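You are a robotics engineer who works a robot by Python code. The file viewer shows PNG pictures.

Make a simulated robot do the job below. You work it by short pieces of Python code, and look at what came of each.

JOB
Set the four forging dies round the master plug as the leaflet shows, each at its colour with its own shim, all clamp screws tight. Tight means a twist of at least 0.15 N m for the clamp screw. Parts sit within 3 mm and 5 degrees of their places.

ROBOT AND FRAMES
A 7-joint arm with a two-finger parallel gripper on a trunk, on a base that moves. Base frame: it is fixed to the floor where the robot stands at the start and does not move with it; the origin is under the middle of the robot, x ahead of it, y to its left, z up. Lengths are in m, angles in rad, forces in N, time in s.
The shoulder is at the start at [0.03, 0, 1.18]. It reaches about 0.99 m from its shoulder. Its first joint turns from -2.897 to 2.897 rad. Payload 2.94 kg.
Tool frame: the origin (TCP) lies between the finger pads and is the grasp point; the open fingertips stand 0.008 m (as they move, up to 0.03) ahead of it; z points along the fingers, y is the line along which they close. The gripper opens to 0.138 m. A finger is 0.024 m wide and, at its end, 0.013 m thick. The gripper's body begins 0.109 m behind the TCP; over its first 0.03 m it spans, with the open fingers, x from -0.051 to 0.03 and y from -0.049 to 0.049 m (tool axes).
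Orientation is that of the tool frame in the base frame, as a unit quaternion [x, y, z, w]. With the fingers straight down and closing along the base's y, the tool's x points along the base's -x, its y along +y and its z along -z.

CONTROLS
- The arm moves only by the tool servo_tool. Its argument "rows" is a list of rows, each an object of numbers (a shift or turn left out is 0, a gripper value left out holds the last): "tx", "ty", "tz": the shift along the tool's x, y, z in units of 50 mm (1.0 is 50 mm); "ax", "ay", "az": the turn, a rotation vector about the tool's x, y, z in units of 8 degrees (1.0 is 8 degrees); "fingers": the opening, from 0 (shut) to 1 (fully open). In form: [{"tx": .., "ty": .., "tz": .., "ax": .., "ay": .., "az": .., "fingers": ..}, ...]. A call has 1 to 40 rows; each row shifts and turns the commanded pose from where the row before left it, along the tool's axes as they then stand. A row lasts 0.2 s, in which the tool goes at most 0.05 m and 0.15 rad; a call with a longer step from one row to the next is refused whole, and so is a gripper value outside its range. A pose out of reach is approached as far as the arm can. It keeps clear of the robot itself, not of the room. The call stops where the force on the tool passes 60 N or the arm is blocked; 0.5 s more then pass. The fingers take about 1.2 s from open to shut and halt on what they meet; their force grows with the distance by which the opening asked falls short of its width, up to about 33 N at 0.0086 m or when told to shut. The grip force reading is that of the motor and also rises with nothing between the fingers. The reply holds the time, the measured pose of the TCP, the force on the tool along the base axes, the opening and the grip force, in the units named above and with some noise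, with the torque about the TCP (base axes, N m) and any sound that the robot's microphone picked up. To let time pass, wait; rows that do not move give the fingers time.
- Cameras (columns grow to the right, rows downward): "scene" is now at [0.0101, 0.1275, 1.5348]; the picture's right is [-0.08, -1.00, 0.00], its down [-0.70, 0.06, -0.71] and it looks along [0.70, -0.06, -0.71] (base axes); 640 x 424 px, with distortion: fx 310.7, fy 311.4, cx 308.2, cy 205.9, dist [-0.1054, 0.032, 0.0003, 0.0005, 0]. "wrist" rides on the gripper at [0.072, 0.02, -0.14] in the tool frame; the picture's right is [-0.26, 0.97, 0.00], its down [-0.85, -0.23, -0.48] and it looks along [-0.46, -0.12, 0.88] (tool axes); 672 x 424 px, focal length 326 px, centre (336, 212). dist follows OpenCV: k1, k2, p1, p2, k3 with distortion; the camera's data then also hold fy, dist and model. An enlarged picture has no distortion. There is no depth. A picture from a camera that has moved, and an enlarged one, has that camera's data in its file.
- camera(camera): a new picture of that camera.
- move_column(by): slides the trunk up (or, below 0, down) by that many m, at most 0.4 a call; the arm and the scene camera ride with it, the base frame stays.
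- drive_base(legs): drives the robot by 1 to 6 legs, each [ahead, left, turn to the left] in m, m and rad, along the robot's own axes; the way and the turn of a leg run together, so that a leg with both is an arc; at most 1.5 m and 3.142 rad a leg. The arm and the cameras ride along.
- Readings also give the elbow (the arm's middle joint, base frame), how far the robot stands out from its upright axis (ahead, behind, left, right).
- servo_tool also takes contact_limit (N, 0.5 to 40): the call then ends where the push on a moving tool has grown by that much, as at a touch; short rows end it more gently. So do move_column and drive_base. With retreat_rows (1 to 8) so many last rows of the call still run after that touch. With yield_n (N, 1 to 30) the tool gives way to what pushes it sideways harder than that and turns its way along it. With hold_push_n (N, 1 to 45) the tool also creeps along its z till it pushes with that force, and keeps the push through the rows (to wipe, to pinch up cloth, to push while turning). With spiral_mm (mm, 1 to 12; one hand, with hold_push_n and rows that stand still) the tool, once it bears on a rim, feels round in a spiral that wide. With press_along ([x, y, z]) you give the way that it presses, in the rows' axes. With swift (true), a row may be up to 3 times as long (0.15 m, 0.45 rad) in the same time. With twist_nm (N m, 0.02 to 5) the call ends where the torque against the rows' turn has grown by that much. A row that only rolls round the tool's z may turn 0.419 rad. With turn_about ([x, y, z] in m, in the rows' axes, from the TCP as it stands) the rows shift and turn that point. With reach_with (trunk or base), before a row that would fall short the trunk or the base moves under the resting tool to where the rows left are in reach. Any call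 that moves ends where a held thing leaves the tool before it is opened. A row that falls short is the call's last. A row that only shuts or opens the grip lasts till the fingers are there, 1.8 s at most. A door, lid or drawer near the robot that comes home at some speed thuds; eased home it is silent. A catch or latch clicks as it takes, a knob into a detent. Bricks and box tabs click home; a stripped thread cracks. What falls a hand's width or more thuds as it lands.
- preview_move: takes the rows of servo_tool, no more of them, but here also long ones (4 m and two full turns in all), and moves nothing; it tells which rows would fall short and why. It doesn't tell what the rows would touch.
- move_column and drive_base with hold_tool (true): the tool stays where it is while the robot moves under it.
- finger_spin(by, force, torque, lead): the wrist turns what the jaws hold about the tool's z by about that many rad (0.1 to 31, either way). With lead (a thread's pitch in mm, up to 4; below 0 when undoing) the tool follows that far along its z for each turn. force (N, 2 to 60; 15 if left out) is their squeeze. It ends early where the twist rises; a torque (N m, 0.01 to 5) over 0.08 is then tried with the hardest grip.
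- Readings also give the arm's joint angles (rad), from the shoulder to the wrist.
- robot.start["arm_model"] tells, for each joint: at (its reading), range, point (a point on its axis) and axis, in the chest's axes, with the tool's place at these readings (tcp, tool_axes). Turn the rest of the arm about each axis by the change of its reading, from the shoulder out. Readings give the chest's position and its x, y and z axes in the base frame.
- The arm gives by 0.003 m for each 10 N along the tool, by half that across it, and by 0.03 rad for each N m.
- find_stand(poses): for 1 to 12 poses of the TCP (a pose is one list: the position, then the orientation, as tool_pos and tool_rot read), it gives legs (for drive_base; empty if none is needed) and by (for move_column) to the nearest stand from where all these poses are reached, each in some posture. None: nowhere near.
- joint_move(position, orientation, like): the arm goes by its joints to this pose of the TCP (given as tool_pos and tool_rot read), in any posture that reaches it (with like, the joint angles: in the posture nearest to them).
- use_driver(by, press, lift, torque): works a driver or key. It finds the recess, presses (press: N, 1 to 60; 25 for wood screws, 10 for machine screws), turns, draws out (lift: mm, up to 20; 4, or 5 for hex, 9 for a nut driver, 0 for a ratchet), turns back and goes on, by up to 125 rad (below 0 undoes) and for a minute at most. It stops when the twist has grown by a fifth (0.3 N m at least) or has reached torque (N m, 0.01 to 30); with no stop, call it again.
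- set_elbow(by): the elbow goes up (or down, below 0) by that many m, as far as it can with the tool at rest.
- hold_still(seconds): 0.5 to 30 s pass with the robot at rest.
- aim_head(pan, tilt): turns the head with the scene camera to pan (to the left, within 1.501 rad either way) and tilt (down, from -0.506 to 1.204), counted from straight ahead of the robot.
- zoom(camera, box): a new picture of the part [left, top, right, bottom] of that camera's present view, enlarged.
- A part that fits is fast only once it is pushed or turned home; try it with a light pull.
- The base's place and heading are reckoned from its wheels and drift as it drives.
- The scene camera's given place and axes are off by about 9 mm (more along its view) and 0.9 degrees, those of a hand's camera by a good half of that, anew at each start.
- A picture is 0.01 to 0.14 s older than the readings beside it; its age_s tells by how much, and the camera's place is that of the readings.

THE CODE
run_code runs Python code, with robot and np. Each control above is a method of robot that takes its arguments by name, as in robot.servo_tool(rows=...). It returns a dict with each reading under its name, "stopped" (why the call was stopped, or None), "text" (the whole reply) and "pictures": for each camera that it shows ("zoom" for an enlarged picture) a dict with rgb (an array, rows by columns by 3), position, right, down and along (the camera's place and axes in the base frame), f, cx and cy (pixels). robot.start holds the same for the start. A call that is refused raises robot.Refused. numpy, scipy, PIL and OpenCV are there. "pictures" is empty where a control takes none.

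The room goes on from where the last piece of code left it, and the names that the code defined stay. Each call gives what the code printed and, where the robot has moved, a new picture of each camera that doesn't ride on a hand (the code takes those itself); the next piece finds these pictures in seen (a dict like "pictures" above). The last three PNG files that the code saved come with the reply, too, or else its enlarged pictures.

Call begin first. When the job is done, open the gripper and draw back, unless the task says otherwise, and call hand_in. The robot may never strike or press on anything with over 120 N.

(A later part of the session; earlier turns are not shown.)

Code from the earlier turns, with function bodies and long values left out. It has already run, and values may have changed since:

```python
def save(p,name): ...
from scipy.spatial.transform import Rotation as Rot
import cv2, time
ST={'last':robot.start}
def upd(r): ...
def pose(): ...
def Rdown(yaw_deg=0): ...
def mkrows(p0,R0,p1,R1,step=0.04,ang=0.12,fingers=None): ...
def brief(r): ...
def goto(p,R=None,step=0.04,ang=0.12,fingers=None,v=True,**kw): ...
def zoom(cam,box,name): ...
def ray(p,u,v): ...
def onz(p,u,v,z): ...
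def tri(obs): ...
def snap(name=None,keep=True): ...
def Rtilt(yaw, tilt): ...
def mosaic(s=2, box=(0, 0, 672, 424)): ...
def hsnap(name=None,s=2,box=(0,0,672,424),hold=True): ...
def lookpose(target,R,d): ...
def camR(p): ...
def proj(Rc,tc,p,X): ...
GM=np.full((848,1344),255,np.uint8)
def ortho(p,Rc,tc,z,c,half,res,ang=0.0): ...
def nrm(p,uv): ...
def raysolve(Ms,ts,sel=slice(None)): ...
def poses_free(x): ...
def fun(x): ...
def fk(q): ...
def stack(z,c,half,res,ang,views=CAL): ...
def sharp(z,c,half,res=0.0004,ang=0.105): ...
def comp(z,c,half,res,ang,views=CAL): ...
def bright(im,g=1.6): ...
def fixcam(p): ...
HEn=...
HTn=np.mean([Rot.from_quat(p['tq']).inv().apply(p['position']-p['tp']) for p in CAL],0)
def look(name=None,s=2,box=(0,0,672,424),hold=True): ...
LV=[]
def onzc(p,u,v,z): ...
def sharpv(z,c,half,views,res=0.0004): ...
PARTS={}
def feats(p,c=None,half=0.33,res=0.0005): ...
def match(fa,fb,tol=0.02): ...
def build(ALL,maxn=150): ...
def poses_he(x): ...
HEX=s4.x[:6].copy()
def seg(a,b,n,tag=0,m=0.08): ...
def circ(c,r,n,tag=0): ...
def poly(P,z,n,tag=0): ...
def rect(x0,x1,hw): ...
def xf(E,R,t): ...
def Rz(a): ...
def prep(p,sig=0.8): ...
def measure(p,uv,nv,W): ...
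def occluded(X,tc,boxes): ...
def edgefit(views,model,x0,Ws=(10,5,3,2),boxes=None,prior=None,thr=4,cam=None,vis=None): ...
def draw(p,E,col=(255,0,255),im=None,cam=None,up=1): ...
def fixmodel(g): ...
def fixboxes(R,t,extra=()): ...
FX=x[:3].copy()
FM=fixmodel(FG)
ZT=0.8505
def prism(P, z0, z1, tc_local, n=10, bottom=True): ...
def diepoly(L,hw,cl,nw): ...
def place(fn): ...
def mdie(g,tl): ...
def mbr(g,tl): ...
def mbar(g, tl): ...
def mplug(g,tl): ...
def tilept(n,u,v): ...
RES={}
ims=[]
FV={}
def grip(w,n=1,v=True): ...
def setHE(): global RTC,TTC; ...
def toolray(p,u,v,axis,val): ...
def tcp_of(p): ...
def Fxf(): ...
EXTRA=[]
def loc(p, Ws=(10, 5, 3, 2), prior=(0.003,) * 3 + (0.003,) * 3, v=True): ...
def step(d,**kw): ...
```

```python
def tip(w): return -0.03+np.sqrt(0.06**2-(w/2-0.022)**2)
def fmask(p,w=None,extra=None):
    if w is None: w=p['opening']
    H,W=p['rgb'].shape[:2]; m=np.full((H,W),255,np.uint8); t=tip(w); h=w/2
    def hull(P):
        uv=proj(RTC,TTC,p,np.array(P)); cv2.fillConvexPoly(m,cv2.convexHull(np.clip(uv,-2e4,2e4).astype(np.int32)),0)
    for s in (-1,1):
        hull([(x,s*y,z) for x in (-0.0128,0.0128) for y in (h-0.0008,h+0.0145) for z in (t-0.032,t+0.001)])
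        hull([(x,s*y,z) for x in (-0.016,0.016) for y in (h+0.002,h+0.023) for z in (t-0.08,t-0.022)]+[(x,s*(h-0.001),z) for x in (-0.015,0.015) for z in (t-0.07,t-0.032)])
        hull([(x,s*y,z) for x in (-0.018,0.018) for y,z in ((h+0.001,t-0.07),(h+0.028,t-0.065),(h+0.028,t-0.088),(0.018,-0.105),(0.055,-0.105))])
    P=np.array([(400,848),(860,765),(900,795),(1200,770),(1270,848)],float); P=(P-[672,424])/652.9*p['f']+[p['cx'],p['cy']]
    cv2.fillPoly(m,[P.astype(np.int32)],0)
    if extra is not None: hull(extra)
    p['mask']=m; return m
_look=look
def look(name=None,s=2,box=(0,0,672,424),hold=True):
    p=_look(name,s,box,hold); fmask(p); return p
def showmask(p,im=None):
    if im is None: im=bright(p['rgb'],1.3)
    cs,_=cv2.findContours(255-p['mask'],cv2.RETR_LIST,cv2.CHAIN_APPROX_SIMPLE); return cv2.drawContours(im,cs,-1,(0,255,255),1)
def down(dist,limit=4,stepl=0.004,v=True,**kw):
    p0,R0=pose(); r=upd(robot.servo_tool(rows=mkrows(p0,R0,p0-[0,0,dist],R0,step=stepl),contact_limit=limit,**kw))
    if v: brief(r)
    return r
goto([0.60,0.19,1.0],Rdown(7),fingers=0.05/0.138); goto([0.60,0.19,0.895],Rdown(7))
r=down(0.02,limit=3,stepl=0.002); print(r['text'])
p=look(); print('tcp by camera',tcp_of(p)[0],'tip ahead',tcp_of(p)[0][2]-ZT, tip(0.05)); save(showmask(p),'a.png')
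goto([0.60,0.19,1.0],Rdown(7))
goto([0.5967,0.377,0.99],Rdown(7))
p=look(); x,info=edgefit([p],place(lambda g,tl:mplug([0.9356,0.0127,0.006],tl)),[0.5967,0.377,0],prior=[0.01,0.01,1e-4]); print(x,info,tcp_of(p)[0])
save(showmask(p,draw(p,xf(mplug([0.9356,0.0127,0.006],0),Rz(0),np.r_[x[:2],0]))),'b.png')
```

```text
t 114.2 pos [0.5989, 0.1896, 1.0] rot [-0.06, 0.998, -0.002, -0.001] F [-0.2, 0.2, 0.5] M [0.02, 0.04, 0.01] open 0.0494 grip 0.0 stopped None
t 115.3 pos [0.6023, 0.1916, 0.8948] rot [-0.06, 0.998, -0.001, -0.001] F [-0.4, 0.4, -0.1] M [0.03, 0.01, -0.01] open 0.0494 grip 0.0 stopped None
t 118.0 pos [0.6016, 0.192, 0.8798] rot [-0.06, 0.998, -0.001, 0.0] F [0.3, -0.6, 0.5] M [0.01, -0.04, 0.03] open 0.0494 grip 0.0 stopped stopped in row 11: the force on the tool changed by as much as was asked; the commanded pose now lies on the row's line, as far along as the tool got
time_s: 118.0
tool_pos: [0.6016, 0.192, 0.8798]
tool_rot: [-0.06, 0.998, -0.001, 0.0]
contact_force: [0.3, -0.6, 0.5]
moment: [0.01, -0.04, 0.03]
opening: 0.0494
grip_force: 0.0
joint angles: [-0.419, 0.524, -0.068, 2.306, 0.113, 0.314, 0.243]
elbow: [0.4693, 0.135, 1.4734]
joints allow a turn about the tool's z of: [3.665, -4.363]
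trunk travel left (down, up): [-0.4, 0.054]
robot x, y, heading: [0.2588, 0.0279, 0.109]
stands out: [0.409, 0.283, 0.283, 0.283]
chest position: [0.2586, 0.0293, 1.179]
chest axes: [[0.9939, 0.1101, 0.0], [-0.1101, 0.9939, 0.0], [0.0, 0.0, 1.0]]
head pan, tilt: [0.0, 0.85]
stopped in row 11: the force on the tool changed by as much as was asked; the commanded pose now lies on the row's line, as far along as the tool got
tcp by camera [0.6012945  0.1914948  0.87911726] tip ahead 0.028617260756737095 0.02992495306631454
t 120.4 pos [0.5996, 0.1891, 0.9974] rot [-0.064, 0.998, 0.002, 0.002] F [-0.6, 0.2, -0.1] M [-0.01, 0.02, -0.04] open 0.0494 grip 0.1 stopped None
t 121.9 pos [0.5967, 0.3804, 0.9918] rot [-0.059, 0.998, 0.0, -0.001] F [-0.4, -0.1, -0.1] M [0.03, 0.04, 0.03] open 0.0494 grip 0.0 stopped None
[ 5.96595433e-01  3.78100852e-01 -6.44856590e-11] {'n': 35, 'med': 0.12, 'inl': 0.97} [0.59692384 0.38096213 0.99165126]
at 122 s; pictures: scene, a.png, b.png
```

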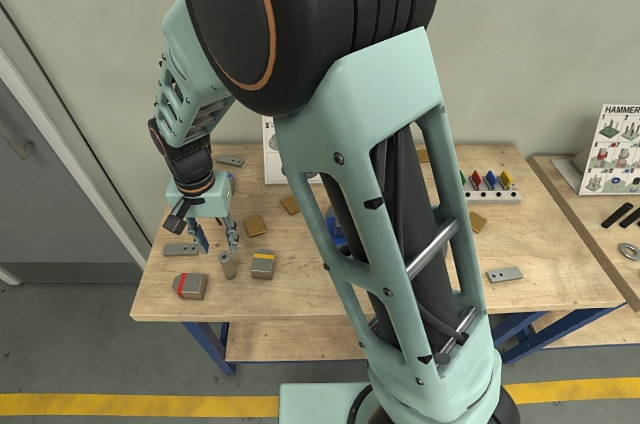

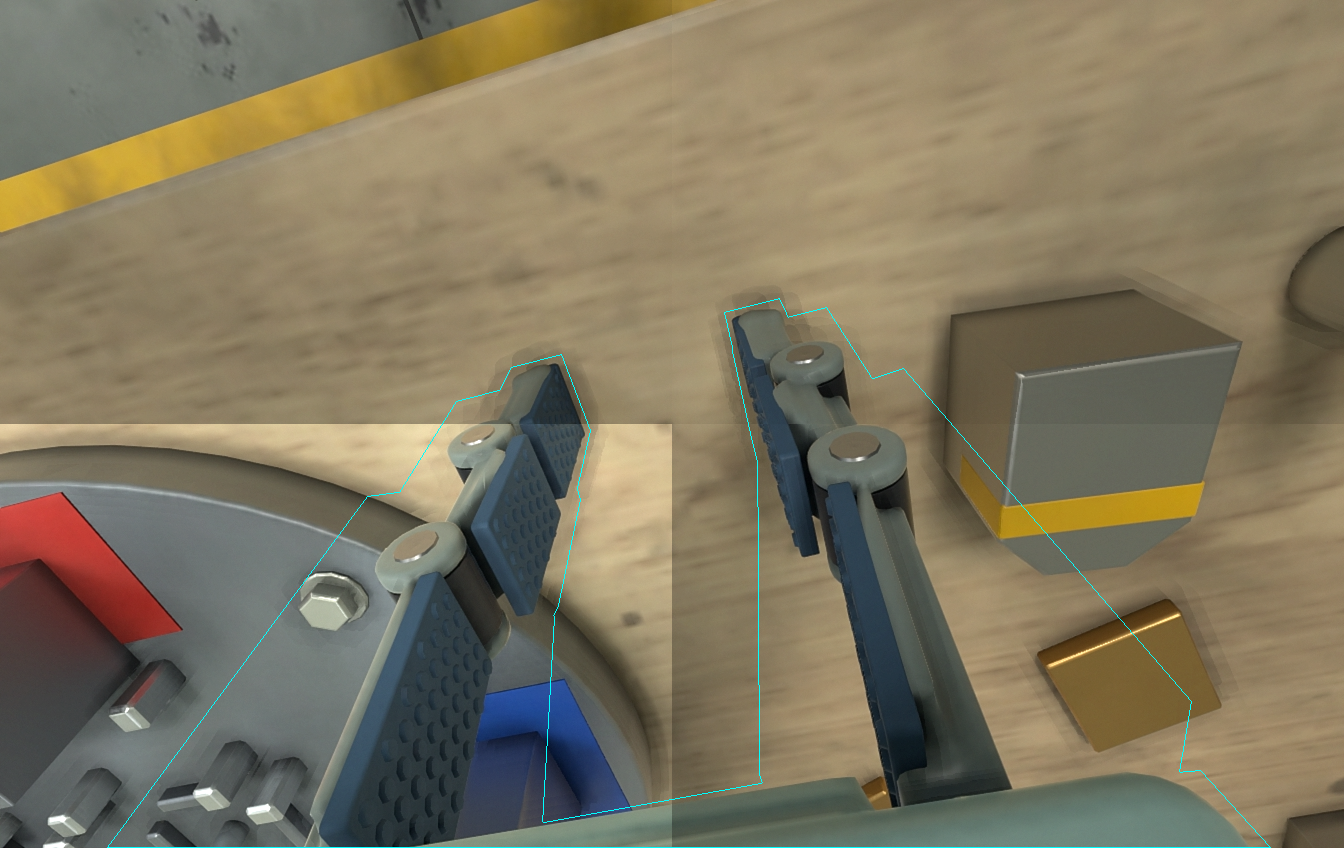

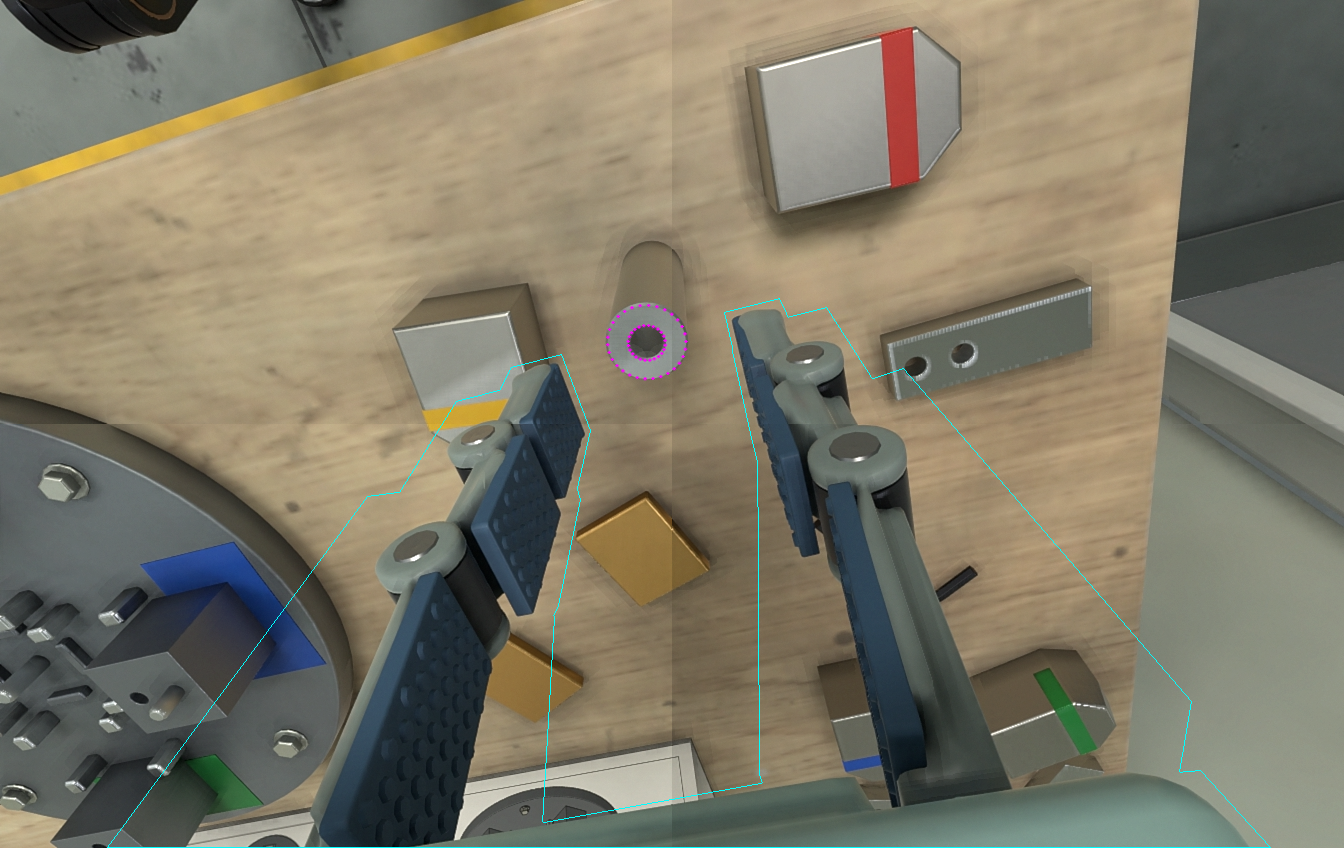

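```python
def mosaic(s=2,box=(0,0,672,424)):
    x0,y0,x1,y1=box; tw,th=672/s,424/s
    nx=int(np.ceil((x1-x0)/tw-1e-6)); ny=int(np.ceil((y1-y0)/th-1e-6))
    full=robot.camera(camera='wrist')['pictures']['wrist']['rgb'] if nx*ny>1 else None
    rows=[];P=None
    for j in range(ny):
        row=[]
        for i in range(nx):
            b=[x0+i*tw,y0+j*th,x0+(i+1)*tw,y0+(j+1)*th]
            p=robot.zoom(camera='wrist',box=b)['pictures']['zoom']
            if P is None: P=dict(p)
            im=p['rgb']
            if full is not None:
                ref=full[int(b[1]):int(b[3]),int(b[0]):int(b[2])].reshape(-1,3).astype(float); im=im.astype(float)
                im=(im*np.median(ref,0)/np.median(im.reshape(-1,3),0)).clip(0,255).astype(np.uint8)
            row.append(im)
        rows.append(np.hstack(row))
    P['rgb']=np.vstack(rows); return P
def tip(w): return -0.0308+np.sqrt(0.06**2-(w/2-0.022)**2)
def fmask(p,w=None,extra=None):
    if w is None: w=p['opening']
    H,W=p['rgb'].shape[:2]; m=np.full((H,W),255,np.uint8); t=tip(w); h=w/2
    def hull(P):
        uv=proj(RTC,TTC,p,np.array(P)); cv2.fillConvexPoly(m,cv2.convexHull(np.clip(uv,-2e4,2e4).astype(np.int32)),0)
    for s in (-1,1):
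        hull([(x,s*y,z) for x in (-0.0124,0.0124) for y in (h-0.0008,h+0.0145) for z in (t-0.032,t+0.001)])
        hull([(x,s*y,z) for x in (-0.0135,0.0135) for y in (h+0.002,h+0.022) for z in (t-0.08,t-0.025)]+[(x,s*(h-0.001),z) for x in (-0.0135,0.0135) for z in (t-0.07,t-0.034)])
        hull([(x,s*y,z) for x in (-0.015,0.015) for y,z in ((h+0.001,t-0.072),(h+0.025,t-0.065),(h+0.025,t-0.088),(0.021,-0.105),(0.042,-0.105))])
    P=np.array([(400,848),(860,765),(900,795),(1200,770),(1270,848)],float); P=(P-[672,424])/652.9*p['f']+[p['cx'],p['cy']]
    cv2.fillPoly(m,[P.astype(np.int32)],0)
    if extra is not None: hull(extra)
    for u in range(672,W,672): m[:,u-2:u+2]=0
    for v in range(424,H,424): m[v-2:v+2]=0
    p['mask']=m; return m
def rel(p,P,R=None,step=0.03,**kw):
    # move from the pose seen in picture p to pose P,R
    a,Ra=tcp_of(p); rows=mkrows(a,Ra,np.array(P,float),Ra if R is None else R,step=step,ang=0.1)
    r=upd(robot.servo_tool(rows=rows,**kw))
    if r['stopped']: print('STOP',r['stopped'])
    return r
MID=(168,106,504,318)
PLG=[0.9356,0.0127,0.006]
rel(p,[x[0],x[1],0.9375],Rdown(7))
p=look(box=MID); x,info=edgefit([p],place(lambda g,tl:mplug(PLG,tl)),x,prior=[0.01,0.01,1e-4]); print(x,info,tcp_of(p)[0],(tcp_of(p)[1]*Rdown(7).inv()).as_rotvec())
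save(showmask(p,draw(p,xf(mplug(PLG,0),Rz(0),np.r_[x[:2],0]))),'b.png')
```

```text
[ 5.97779437e-01  3.77394609e-01 -4.94681260e-10] {'n': 38, 'med': 0.33, 'inl': 1.0} [0.59795998 0.37632094 0.93898567] [-0.0062704   0.00059413 -0.00182896]
at 124 s; pictures: scene, b.png
```

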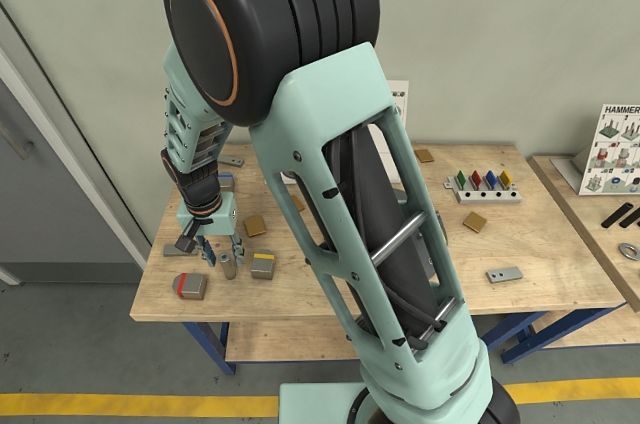

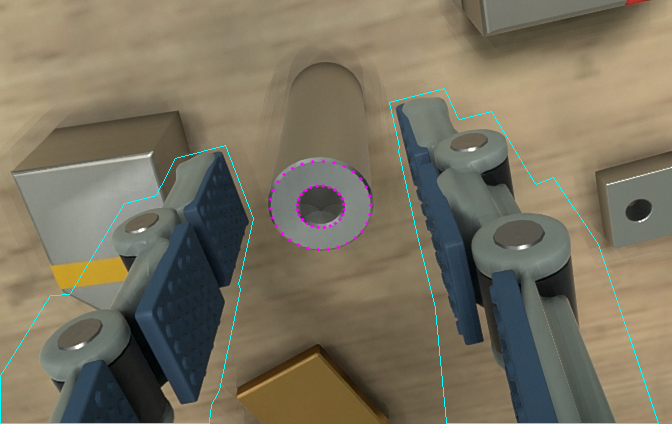

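```python
rel(p,[x[0],x[1],0.9375],Rdown(7))
grip(0.034); grip(0.0)
def cyl(tl,r,z0,z1,n=10,rim=True):
    # outlines of an upright cylinder seen from tl
    a=np.arctan2(tl[1],tl[0]); dd=np.hypot(tl[0],tl[1]); b=np.arccos(min(1,r/dd)); out=[]
    for s in (-1,1):
        q=r*np.array([np.cos(a+s*b),np.sin(a+s*b)]); out.append(seg([*q,z0],[*q,z1],n,5))
    if rim:
        t=a+np.linspace(-b,b,14)*0.9; out.append(np.c_[r*np.cos(t),r*np.sin(t),np.full(14,z0),-np.sin(t),np.cos(t),np.zeros(14),np.full(14,6)])
    return np.vstack(out)
def plugm(tl): return np.vstack([cyl(tl,0.013,0.0003,0.084,16),circ((0,0,0.085),0.0125,30,1),circ((0,0,0.085),0.006,24,1)])
def fit6(p,fn,R0,t0,prior=(0.03,)*3+(0.003,)*3,Ws=(8,5,3,2),boxes=None,pivot=np.zeros(3),thr=4):
    # 6-dof fit of a part; prior in the part's own axes (turns, shifts), turning about pivot
    def ps(x):
        dR=Rot.from_rotvec(x[:3]); return R0*dR,t0+R0.apply(x[3:]+pivot-dR.apply(pivot))
    def m(x,p):
        R,t=ps(x); return xf(fn(R.inv().apply(p['tc']-t)),R,t)
    views=p if isinstance(p,list) else [p]
    x,info=edgefit(views,m,np.zeros(6),Ws=Ws,prior=prior,boxes=boxes,thr=thr)
    R,t=ps(x); return R,t,info,m(x,views[0])
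def inhand(p,R,t):
    a,Ra=tcp_of(p); return Ra.inv()*R,Ra.inv().apply(t-a)
def held(p,H):
    a,Ra=tcp_of(p); return Ra*H[0],a+Ra.apply(H[1])
p=look(s=4,box=(252,120,420,332))
R,t,info,E=fit6(p,plugm,Rz(0),np.r_[x[:2],ZT],prior=(0.03,0.03,1e-4,0.003,0.003,0.001)); H=inhand(p,R,t); print(info,H[1],H[0].apply([0,0,1]))
a_=showmask(p,draw(p,E))
goto(pose()[0]+[0,0,0.1])
p=look(s=4,box=(252,120,420,332)); R,t=held(p,H)
R,t,info,E=fit6(p,plugm,R,t,prior=(0.03,0.03,1e-4,0.003,0.003,0.001)); H=inhand(p,R,t); print(info,H[1],H[0].apply([0,0,1]))
save(np.hstack([a_,showmask(p,draw(p,E))]),'a.png')
```

```text
t 124.9 pos [0.5956, 0.3756, 0.9372] rot [-0.065, 0.998, 0.002, -0.001] F [0.0, 0.0, -0.1] M [0.01, 0.0, 0.01] open 0.0336 grip 0.1 stopped None
t 125.7 pos [0.5956, 0.3758, 0.9373] rot [-0.065, 0.998, 0.002, -0.001] F [0.4, 0.5, 0.5] M [0.02, -0.03, -0.01] open 0.0267 grip 33.1 stopped None
{'n': 39, 'med': 0.34, 'inl': 0.77} [0.00023508 0.00063038 0.08511211] [ 0.00319085 -0.00285682 -0.99999083]
t 127.3 pos [0.5969, 0.3758, 1.0347] rot [-0.065, 0.998, 0.001, -0.002] F [-0.2, 0.0, -3.9] M [-0.02, 0.06, -0.01] open 0.0267 grip 32.9 stopped None
{'n': 42, 'med': 0.27, 'inl': 0.86} [0.00035029 0.0003637  0.08438508] [ 0.00524867  0.00231384 -0.99998355]
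at 128 s; pictures: scene, a.png
```

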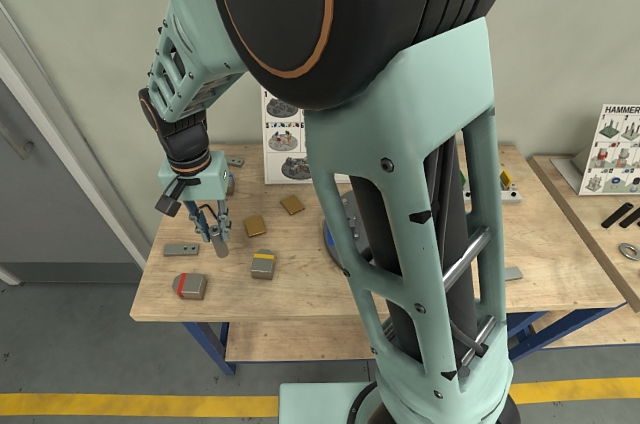

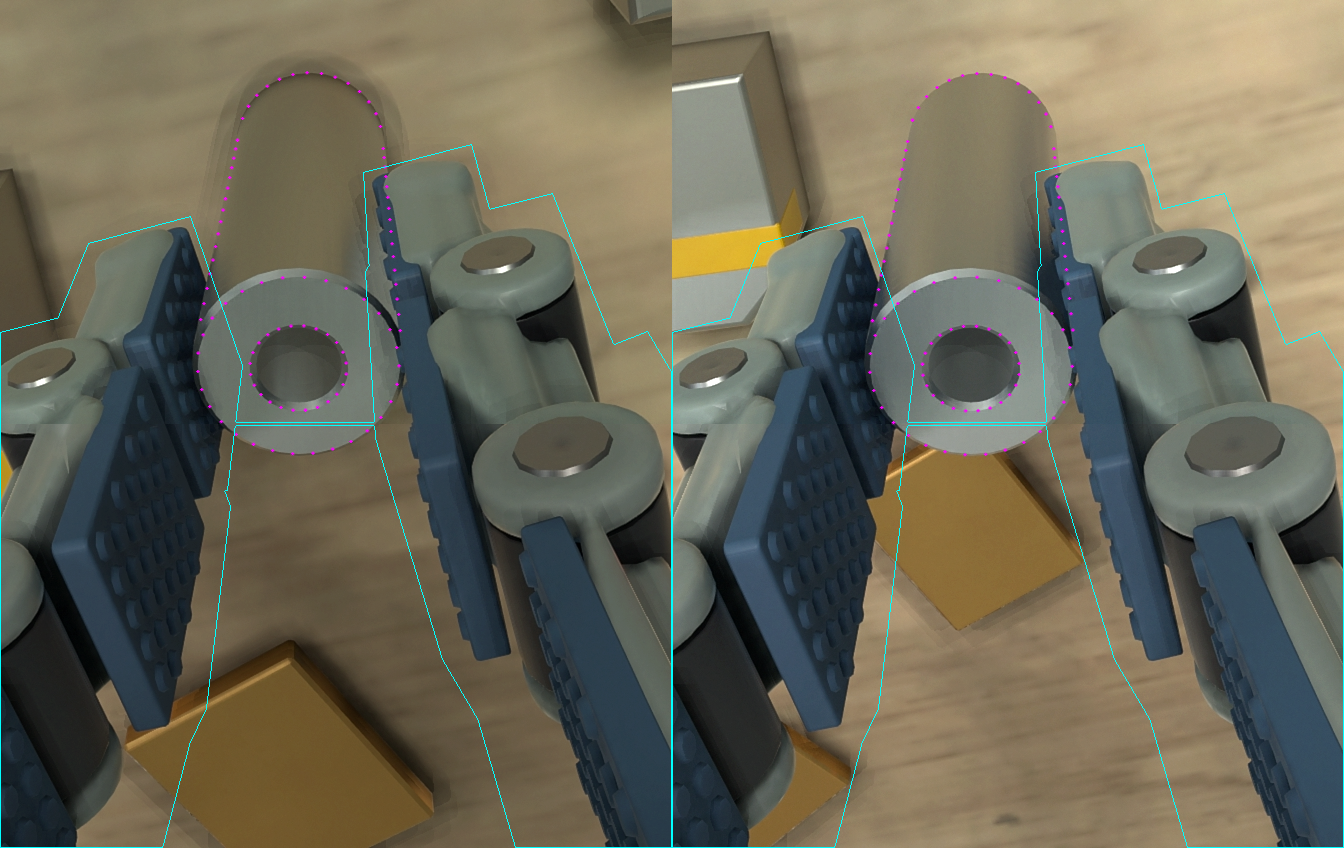

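```python
def F2B(pf,yaw=0.0):
    R,t=Fxf(); return R*Rz(yaw),R.apply(pf)+t
def tcp_for(H,Rp,tp_):
    Ra=Rp*H[0].inv(); return tp_-Ra.apply(H[1]),Ra
def heldpts(H,lo,hi):
    P=np.array([(x,y,z) for x in (lo[0],hi[0]) for y in (lo[1],hi[1]) for z in (lo[2],hi[2])]); return H[0].apply(P)+H[1]
def align(H,Rp,tp_,ext,n=4,tol=0.0004,atol=0.006,v=True):
    P,R=tcp_for(H,Rp,tp_)
    for i in range(n+1):
        p=look(); fmask(p,extra=heldpts(H,*ext)); x,info=loc(p,v=False)
        Rh,th=held(p,H); e=th-tp_; ea=(Rh*Rp.inv()).as_rotvec()
        if v: print('err mm',(Fxf()[0].inv().apply(e)*1000).round(2),'rad',ea.round(4),info,(x[3:]*1000).round(1))
        if (np.hypot(*e[:2])<tol and abs(e[2])<0.0015 and np.linalg.norm(ea)<atol) or i==n: break
        if info['inl']<0.6: print('bad fit'); break
        rel(p,P,R if np.linalg.norm(ea)>0.003 else None) if np.linalg.norm(ea)>0.003 else rel(p,tcp_of(p)[0]-e)
    return p
Rp,tp_=F2B([0,0,0.965]); Rp=Rz(0); P,R=tcp_for(H,Rp,tp_)
goto(pose()[0]+[0,0,0.02]); goto(P,R)
Rp,tp_=F2B([0,0,0.902]); Rp=Rz(0); P,R=tcp_for(H,Rp,tp_); goto(P,R)
ext=((-0.014,-0.014,0),(0.014,0.014,0.086))
p=align(H,Rp,tp_,ext)
save(showmask(p,draw(p,xf(FM,*Fxf()))),'a.png')
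```

```text
t 128.4 pos [0.5958, 0.3763, 1.0558] rot [-0.065, 0.998, 0.001, -0.001] F [0.6, 0.4, -3.4] M [-0.05, 0.02, 0.02] open 0.0267 grip 33.4 stopped None
t 131.1 pos [0.7638, -0.0038, 1.05] rot [-0.065, 0.998, 0.001, -0.001] F [-0.1, 0.1, -3.0] M [0.01, 0.01, -0.01] open 0.0267 grip 32.5 stopped None
t 132.1 pos [0.7603, -0.0018, 0.984] rot [-0.06, 0.998, 0.002, -0.003] F [-0.1, -0.6, -2.5] M [-0.02, -0.02, 0.04] open 0.0267 grip 32.3 stopped None
err mm [-0.86  1.26 -1.01] rad [ 0.0015 -0.0008 -0.0075] {'n': 204, 'med': 0.11, 'inl': 0.97} [-0.9 -0.2 -0.5]
err mm [-0.71 -0.14  0.31] rad [ 0.001  -0.0008  0.0012] {'n': 197, 'med': 0.12, 'inl': 0.94} [-0.4 -0.1 -0.7]
err mm [ 0.41 -0.17  0.16] rad [ 0.0013 -0.0005  0.0009] {'n': 193, 'med': 0.11, 'inl': 0.92} [-1.2  0.1 -0.3]
err mm [-0.44 -0.2   0.11] rad [ 0.0012 -0.0006  0.0011] {'n': 198, 'med': 0.1, 'inl': 0.93} [0.2 1.  0. ]
err mm [-0.47 -0.19  0.07] rad [ 0.0013 -0.0006  0.0012] {'n': 194, 'med': 0.09, 'inl': 0.93} [0.1 1.  0.1]
at 136 s; pictures: scene, a.png
```

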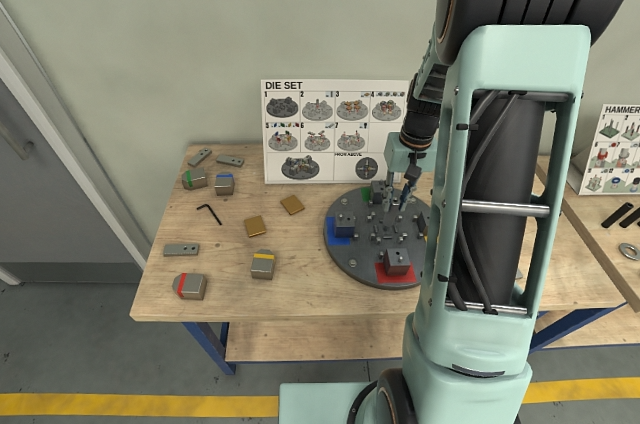

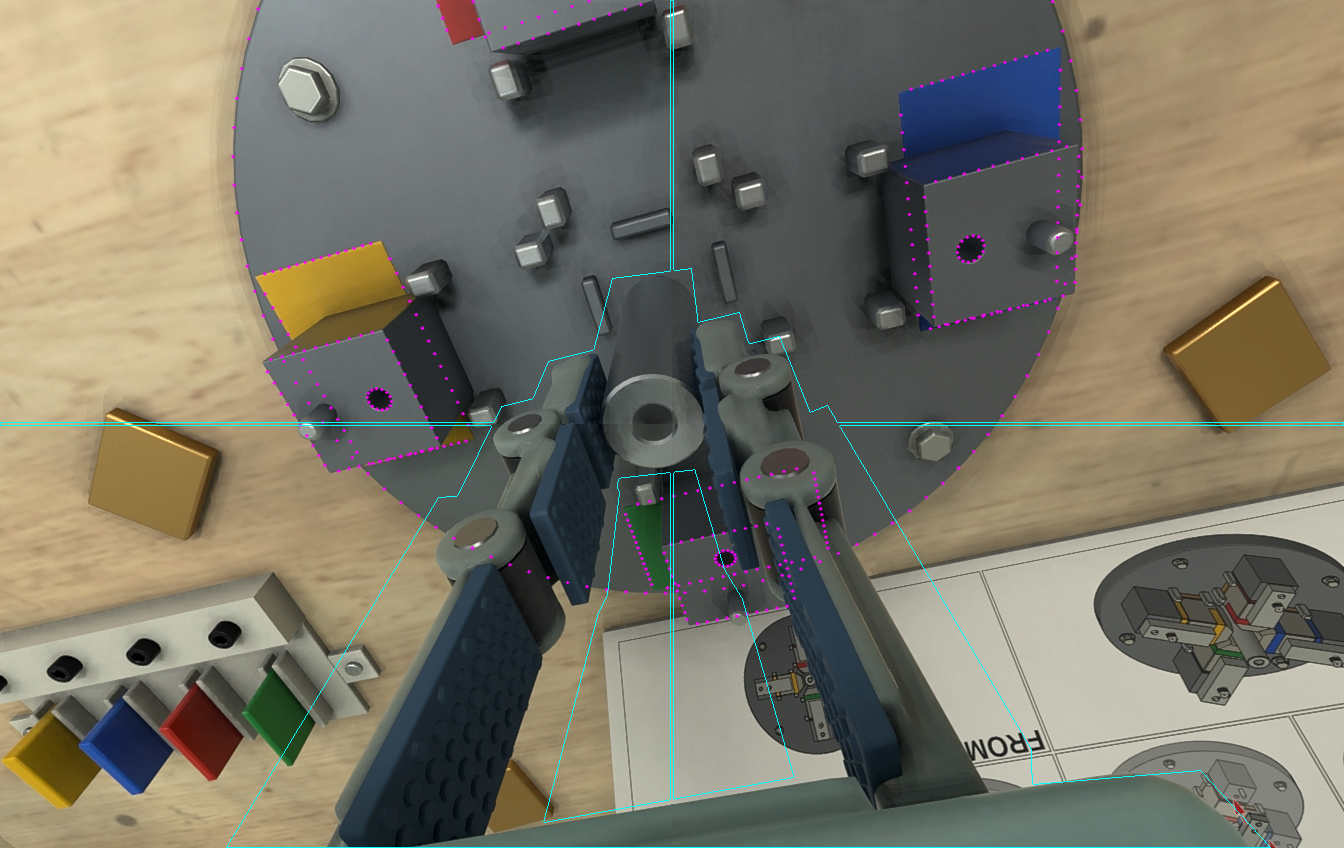

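```python
def where(H,ext,name=None):
    p=look(); fmask(p,extra=heldpts(H,*ext)); x,info=loc(p,v=False); Rh,th=held(p,H); R,t=Fxf()
    print('part in F mm',(R.inv().apply(th-t)*1000).round(2),'rv',(R.inv()*Rh).as_rotvec().round(4),info,'F',ST['last'].get('mean force'),'M',ST['last']['moment'])
    if name: save(bright(p['rgb'],1.3),name)
    return p
r=down(0.035,limit=5)
p=where(H,ext,'a.png')
```

```text
t 138.8 pos [0.7616, -0.0018, 0.958] rot [-0.065, 0.998, 0.003, -0.002] F [0.6, 0.0, -1.9] M [-0.01, -0.06, 0.0] open 0.0267 grip 32.5 stopped stopped in row 9: the force on the tool changed by as much as was asked; the commanded pose now lies on the row's line, as far along as the tool got
part in F mm [-9.6000e-01  2.0000e-02  8.7312e+02] rv [ 0.0009 -0.0007 -0.1223] {'n': 197, 'med': 0.09, 'inl': 0.99} F [-0.01, -0.11, -2.4] M [-0.02, -0.02, 0.04]
at 139 s; pictures: scene, a.png
```

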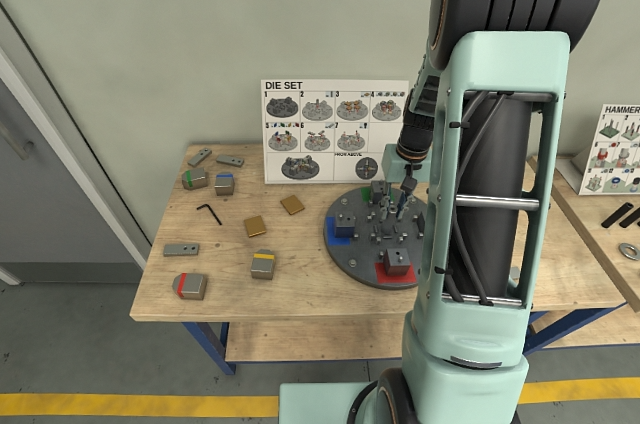

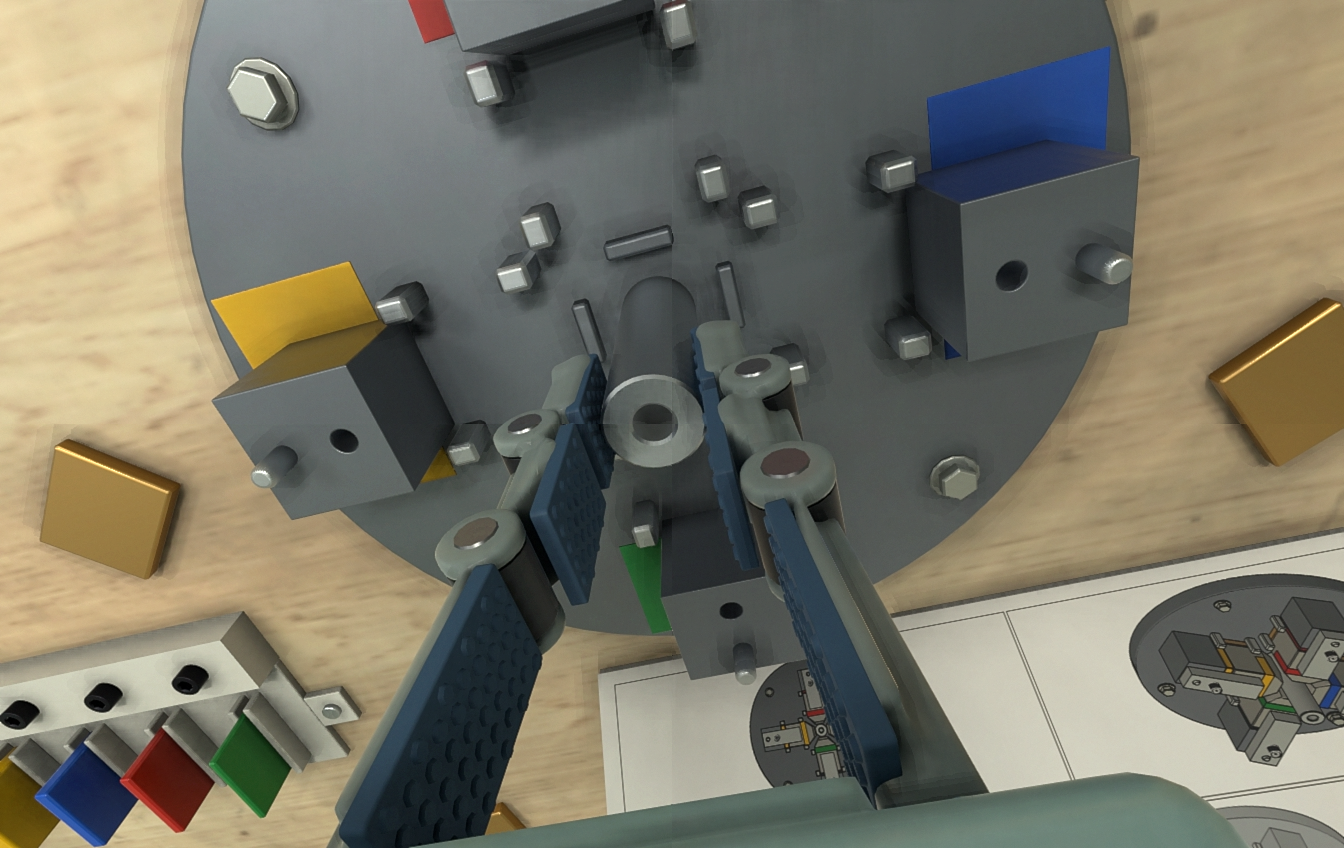

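```python
step([0.0007,0,0])
r=down(0.006,limit=6,stepl=0.001)
p=where(H,ext)
```

```text
t 141.1 pos [0.7618, -0.0035, 0.9582] rot [-0.065, 0.998, 0.002, -0.003] F [0.0, 0.6, -2.0] M [0.03, -0.01, 0.04] open 0.0267 grip 33.1 stopped stopped in row 5: the force on the tool changed by as much as was asked; the commanded pose now lies on the row's line, as far along as the tool got
part in F mm [-6.6000e-01 -1.5000e-01  8.7315e+02] rv [ 1.300e-03  1.000e-04 -1.224e-01] {'n': 197, 'med': 0.1, 'inl': 0.99} F [0.18, -0.26, -2.88] M [0.02, 0.03, -0.03]
at 142 s; pictures: scene, 355_zoom.png, 356_zoom.png, 357_zoom.png
```

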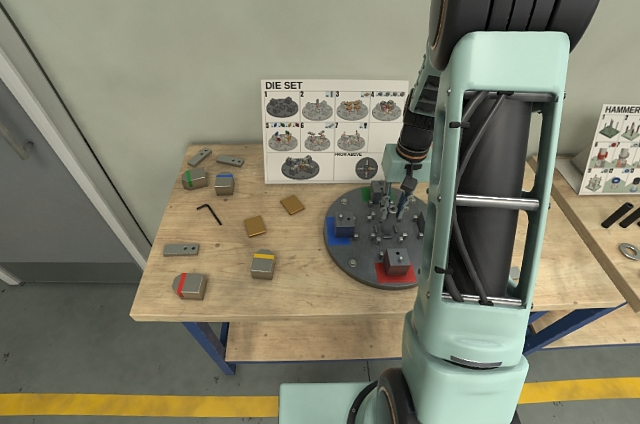

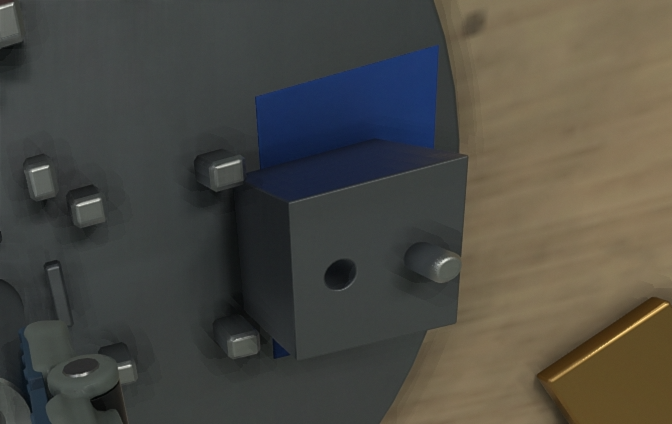

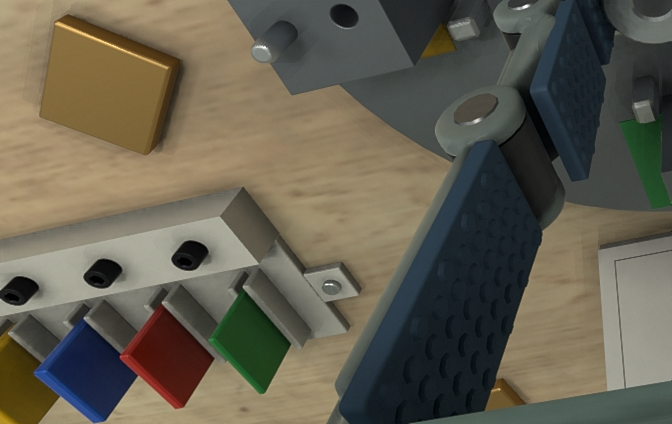

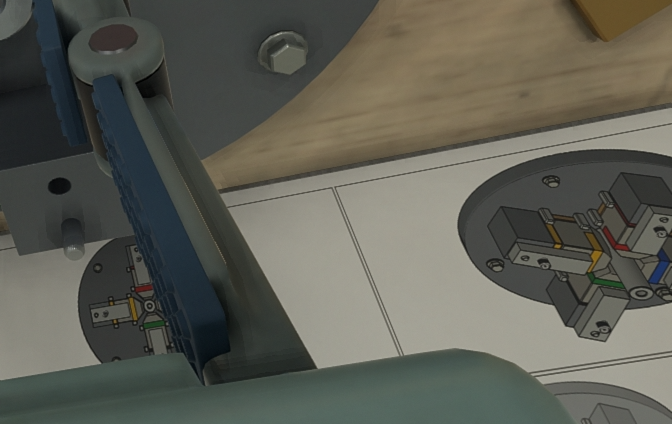

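```python
grip(0.05); goto(pose()[0]+[0,0,0.07]); 
vs=[]
for yaw in (7,70):
    R=Rdown(yaw); goto(lookpose(F2B([0,0,0.9])[1],R,0.14),R,fingers=1,v=False); p=look(); loc(p); vs.append(p)
R,t,info,E=fit6(vs,plugm,Rz(0),F2B([0,0,0.8705])[1],prior=(0.01,0.01,1e-4,0.003,0.003,0.003)); print(info,t-Fxf()[1],R.as_rotvec())
EXTRA=[(0,(-0.012,-0.012,0.87),(0.012,0.012,0.9555))]
save(draw(vs[0],E),'a.png')
```

```text
t 142.2 pos [0.7628, -0.0033, 0.9578] rot [-0.065, 0.998, 0.002, -0.003] F [1.1, 0.0, -0.5] M [-0.04, 0.01, 0.02] open 0.0504 grip 0.0 stopped None
t 143.0 pos [0.7629, -0.004, 1.0275] rot [-0.065, 0.998, 0.002, -0.002] F [0.1, -0.7, 0.5] M [0.0, 0.02, 0.0] open 0.0504 grip 0.0 stopped None
loc [ 0.02 -0.25 -1.52 -0.51 -1.3  -0.27] {'n': 284, 'med': 0.12, 'inl': 0.94}
loc [ 2.    0.22  0.88 -0.28 -0.87  0.01] {'n': 265, 'med': 0.11, 'inl': 0.98}
{'n': 103, 'med': 0.45, 'inl': 0.77} [-3.58569466e-05 -5.96559302e-04  8.70644336e-01] [-5.14998917e-03  1.26513283e-03 -2.62400786e-09]
at 147 s; pictures: scene, a.png
```

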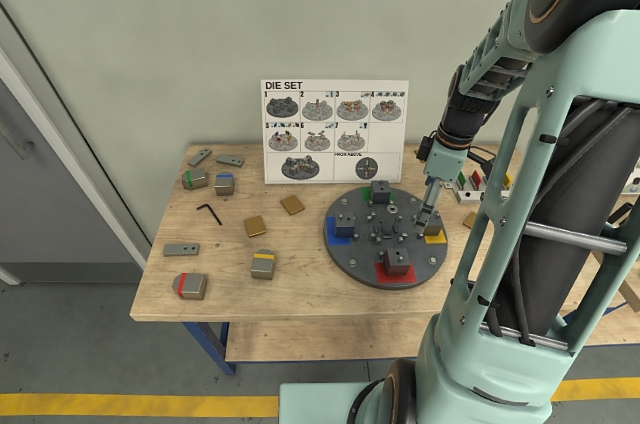

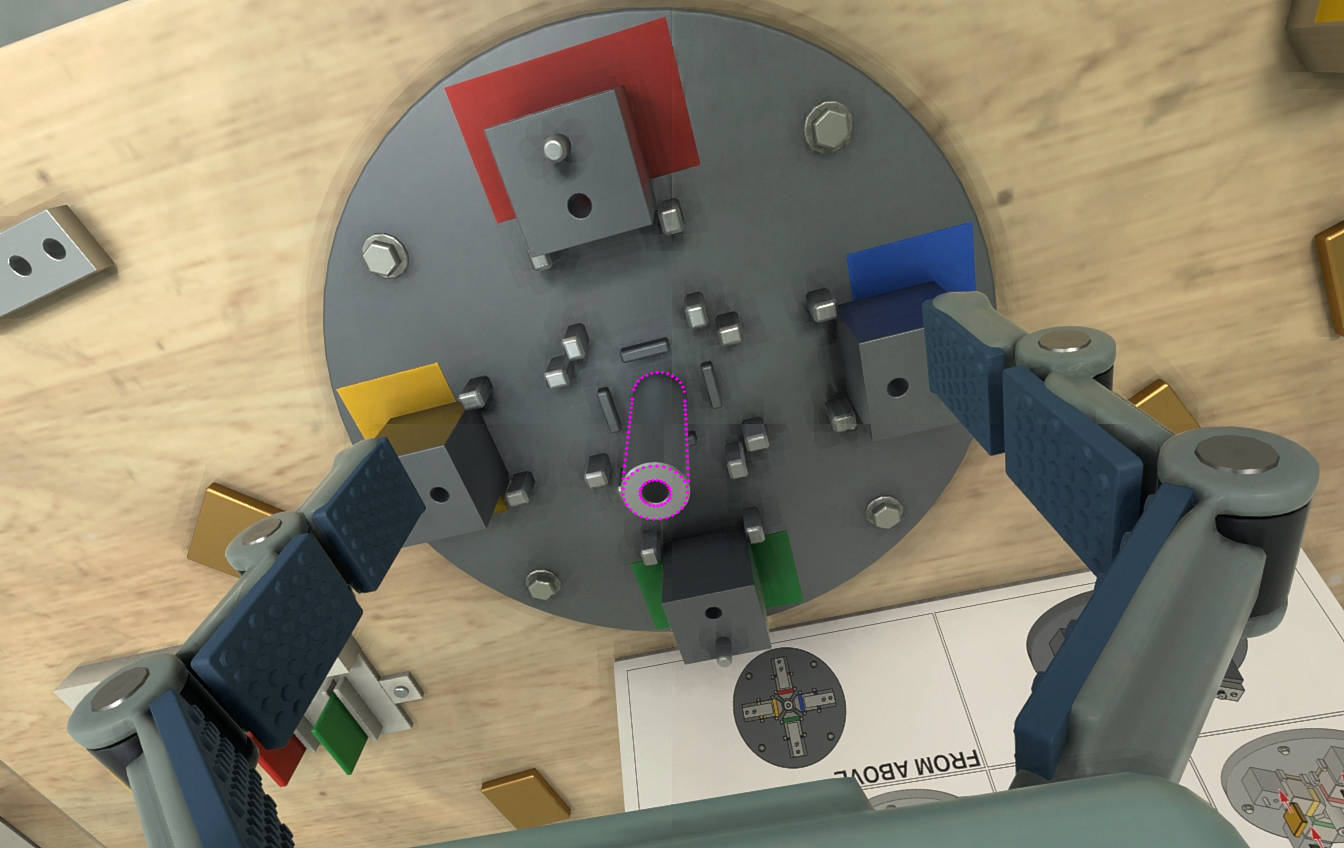

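```python
def brm(tl): return prism(rect(-0.0297,0.0297,0.0237),0.0004,0.0074,tl,n=14)
BRX=((-0.031,-0.025,0),(0.031,0.025,0.009))
def yawof(R): 
    v=R.apply([1,0,0]); return np.arctan2(v[1],v[0])
def findpart(p,fn,t0,a0,search=0.012,da=0.15,Ws=(8,5,3,2)):
    # coarse search, then fit x,y,yaw of a part lying flat
    t0=np.array(t0,float); best=None
    if search>0:
        g=prep(p); G=np.sqrt((cv2.Sobel(g,cv2.CV_32F,1,0)**2+cv2.Sobel(g,cv2.CV_32F,0,1)**2).sum(-1)); G=cv2.GaussianBlur(np.minimum(G,120),(0,0),1.5); G[p['mask']==0]=np.median(G)*2
        E0=fn(Rz(a0).inv().apply(p['tc']-t0)); E0=E0[E0[:,6]>=0][:,:3]; M=p['Rc'].inv().as_matrix()
        gs=np.arange(-search,search+1e-9,0.001); D=np.array([(i,j,0) for i in gs for j in gs])
        for a in a0+np.arange(-da,da+1e-9,0.025):
            Y=(Rz(a).apply(E0)[None]+D[:,None]+t0-p['tc'])@M.T
            u=(p['f']*Y[...,0]/Y[...,2]+p['cx']-0.5).astype(np.float32); v=(p['f']*Y[...,1]/Y[...,2]+p['cy']-0.5).astype(np.float32)
            sc=cv2.remap(G,u,v,cv2.INTER_LINEAR).mean(1); k=np.argmax(sc)
            if best is None or sc[k]>best[0]: best=(sc[k],t0+D[k],a)
        t0,a0=best[1],best[2]; Ws=(5,3,2)
    R,t,info,E=fit6(p,fn,Rz(a0),t0,prior=(1e-4,1e-4,0.2,0.01,0.01,1e-5),Ws=Ws)
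    return t,yawof(R),info,E
def crop(p,im,X,half=(336,212)):
    u,v=proj(p['Rc'],p['tc'],p,X)[0]; H,W=im.shape[:2]
    u=int(np.clip(u,half[0],W-half[0])); v=int(np.clip(v,half[1],H-half[1])); return im[v-half[1]:v+half[1],u-half[0]:u+half[0]]
def hover(fn,t0,a0,off,w,dz=0.05,dyaw=0.0,search=0.012):
    # off: grasp point (TCP) in the part's frame; dyaw: tool yaw minus part yaw (deg)
    R=Rdown(np.degrees(a0)+dyaw); P=np.array(t0)+Rz(a0).apply(off)+[0,0,dz]
    c0=pose()[0]; zt=max(c0[2],1.03)
    if np.hypot(*(P-c0)[:2])>0.03:
        if c0[2]<zt-0.005: goto([c0[0],c0[1],zt],v=False)
        r=goto([P[0],P[1],zt],R,fingers=w/0.138,v=False)
    r=goto(P,R,fingers=w/0.138,v=False)
    if r['stopped'] or 'short' in r['text']: print(r['text'])
    p=look(); t,a,info,E=findpart(p,fn,t0,a0,search); print('part',t.round(4),round(np.degrees(a),2),info,'moved',((t-t0)*1000).round(1))
    return p,t,a,crop(p,draw(p,E),t)
def descend(p,fn,t,a,off,dyaw=0.0,dz=0.004):
    R=Rdown(np.degrees(a)+dyaw); rel(p,t+Rz(a).apply(off)+[0,0,dz],R,contact_limit=8)
    p=look(); t,a,info,E=findpart(p,fn,t,a,0.004,0.025); P=t+Rz(a).apply(off); print('part',t.round(4),round(np.degrees(a),2),info,'tcp err',((tcp_of(p)[0]-P)*1000).round(1))
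    rel(p,P,Rdown(np.degrees(a)+dyaw),contact_limit=6)
    return p,t,a,crop(p,draw(p,E),t)
BOFF=np.array([0.0022,0,0.0305])
p,t,a,im=hover(brm,[0.7478,0.3475,ZT],0.4586,BOFF,0.064); save(im,'a.png')
```

```text
part [0.748  0.3463 0.8505] 26.42 {'n': 31, 'med': 0.19, 'inl': 0.71} moved [ 0.2 -1.2 -0. ]
at 152 s; pictures: scene, a.png
```

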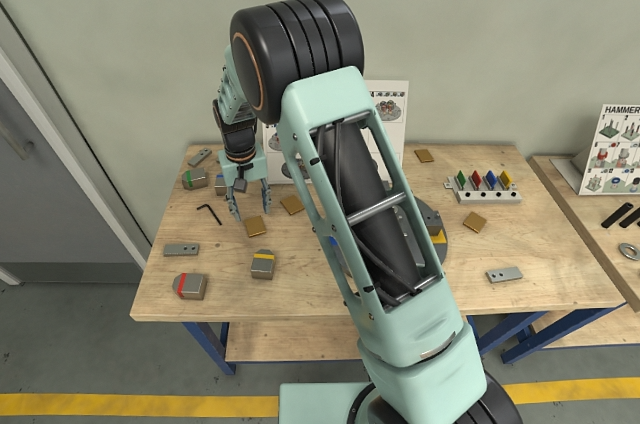

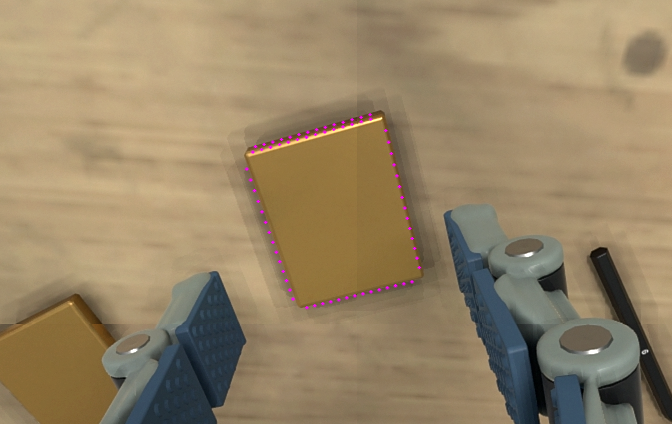

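```python
def silbox(lo,hi,b,tl,n=14):
    # outline of a box with rounded edges (radius b) seen from tl
    lo=np.array(lo,float)+b; hi=np.array(hi,float)-b; c_=(lo+hi)/2; out=[]
    for ax in range(3):
        i,j=(ax+1)%3,(ax+2)%3; L=hi[ax]-lo[ax]; m=int(np.clip(L/0.003,2,n))
        for si in (0,1):
            for sj in (0,1):
                A=lo.copy();B=lo.copy(); B[ax]=hi[ax]
                A[i]=B[i]=(lo,hi)[si][i]; A[j]=B[j]=(lo,hi)[sj][j]
                fi=(tl[i]-A[i])*(2*si-1)>0; fj=(tl[j]-A[j])*(2*sj-1)>0
                E=seg(A,B,m,1 if fi!=fj else -1,m=0.06 if m>3 else 0.25)
                nn=np.cross(E[:,3:6],E[:,:3]-tl); nn/=np.linalg.norm(nn,axis=1,keepdims=True); nn*=np.sign(((E[:,:3]-c_)*nn).sum(1))[:,None]
                E[:,:3]+=b*nn; out.append(E)
    return np.vstack(out)
def chroma(p):
    q=dict(p); im=cv2.GaussianBlur(p['rgb'].astype(np.float32),(0,0),0.8); q['g']=(im/(im.sum(-1,keepdims=True)+15)*500).astype(np.float32); return q
x,info=edgefit([chroma(q) for q in LV],place(lambda g,tl:silbox((-g[0],-g[1],ZT),(g[0],g[1],g[2]),g[3],tl)),[0.7478,0.3475,0.4586,0.03,0.024,0.8585,0.001],Ws=(4,3,2),prior=[1,1,1,1,1,0.0005,0.0003]); print(x.round(5),info)
def brm(tl): return silbox((-0.030,-0.024,0),(0.030,0.024,0.008),0.001,tl)
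t,a,info,E=findpart(chroma(p),brm,t,a,0.004,0.025); print(t,np.degrees(a),info)
save(cv2.resize(crop(p,draw(p,E),t,(168,130)),None,fx=3,fy=3),'a.png')
```

```text
[0.74781 0.34792 0.46144 0.02988 0.02386 0.85851 0.00159] {'n': 210, 'med': 0.1, 'inl': 1.0}
[0.74763879 0.34682009 0.85049983] 26.475032782698957 {'n': 16, 'med': 0.02, 'inl': 0.88}
at 152 s; pictures: a.png
```

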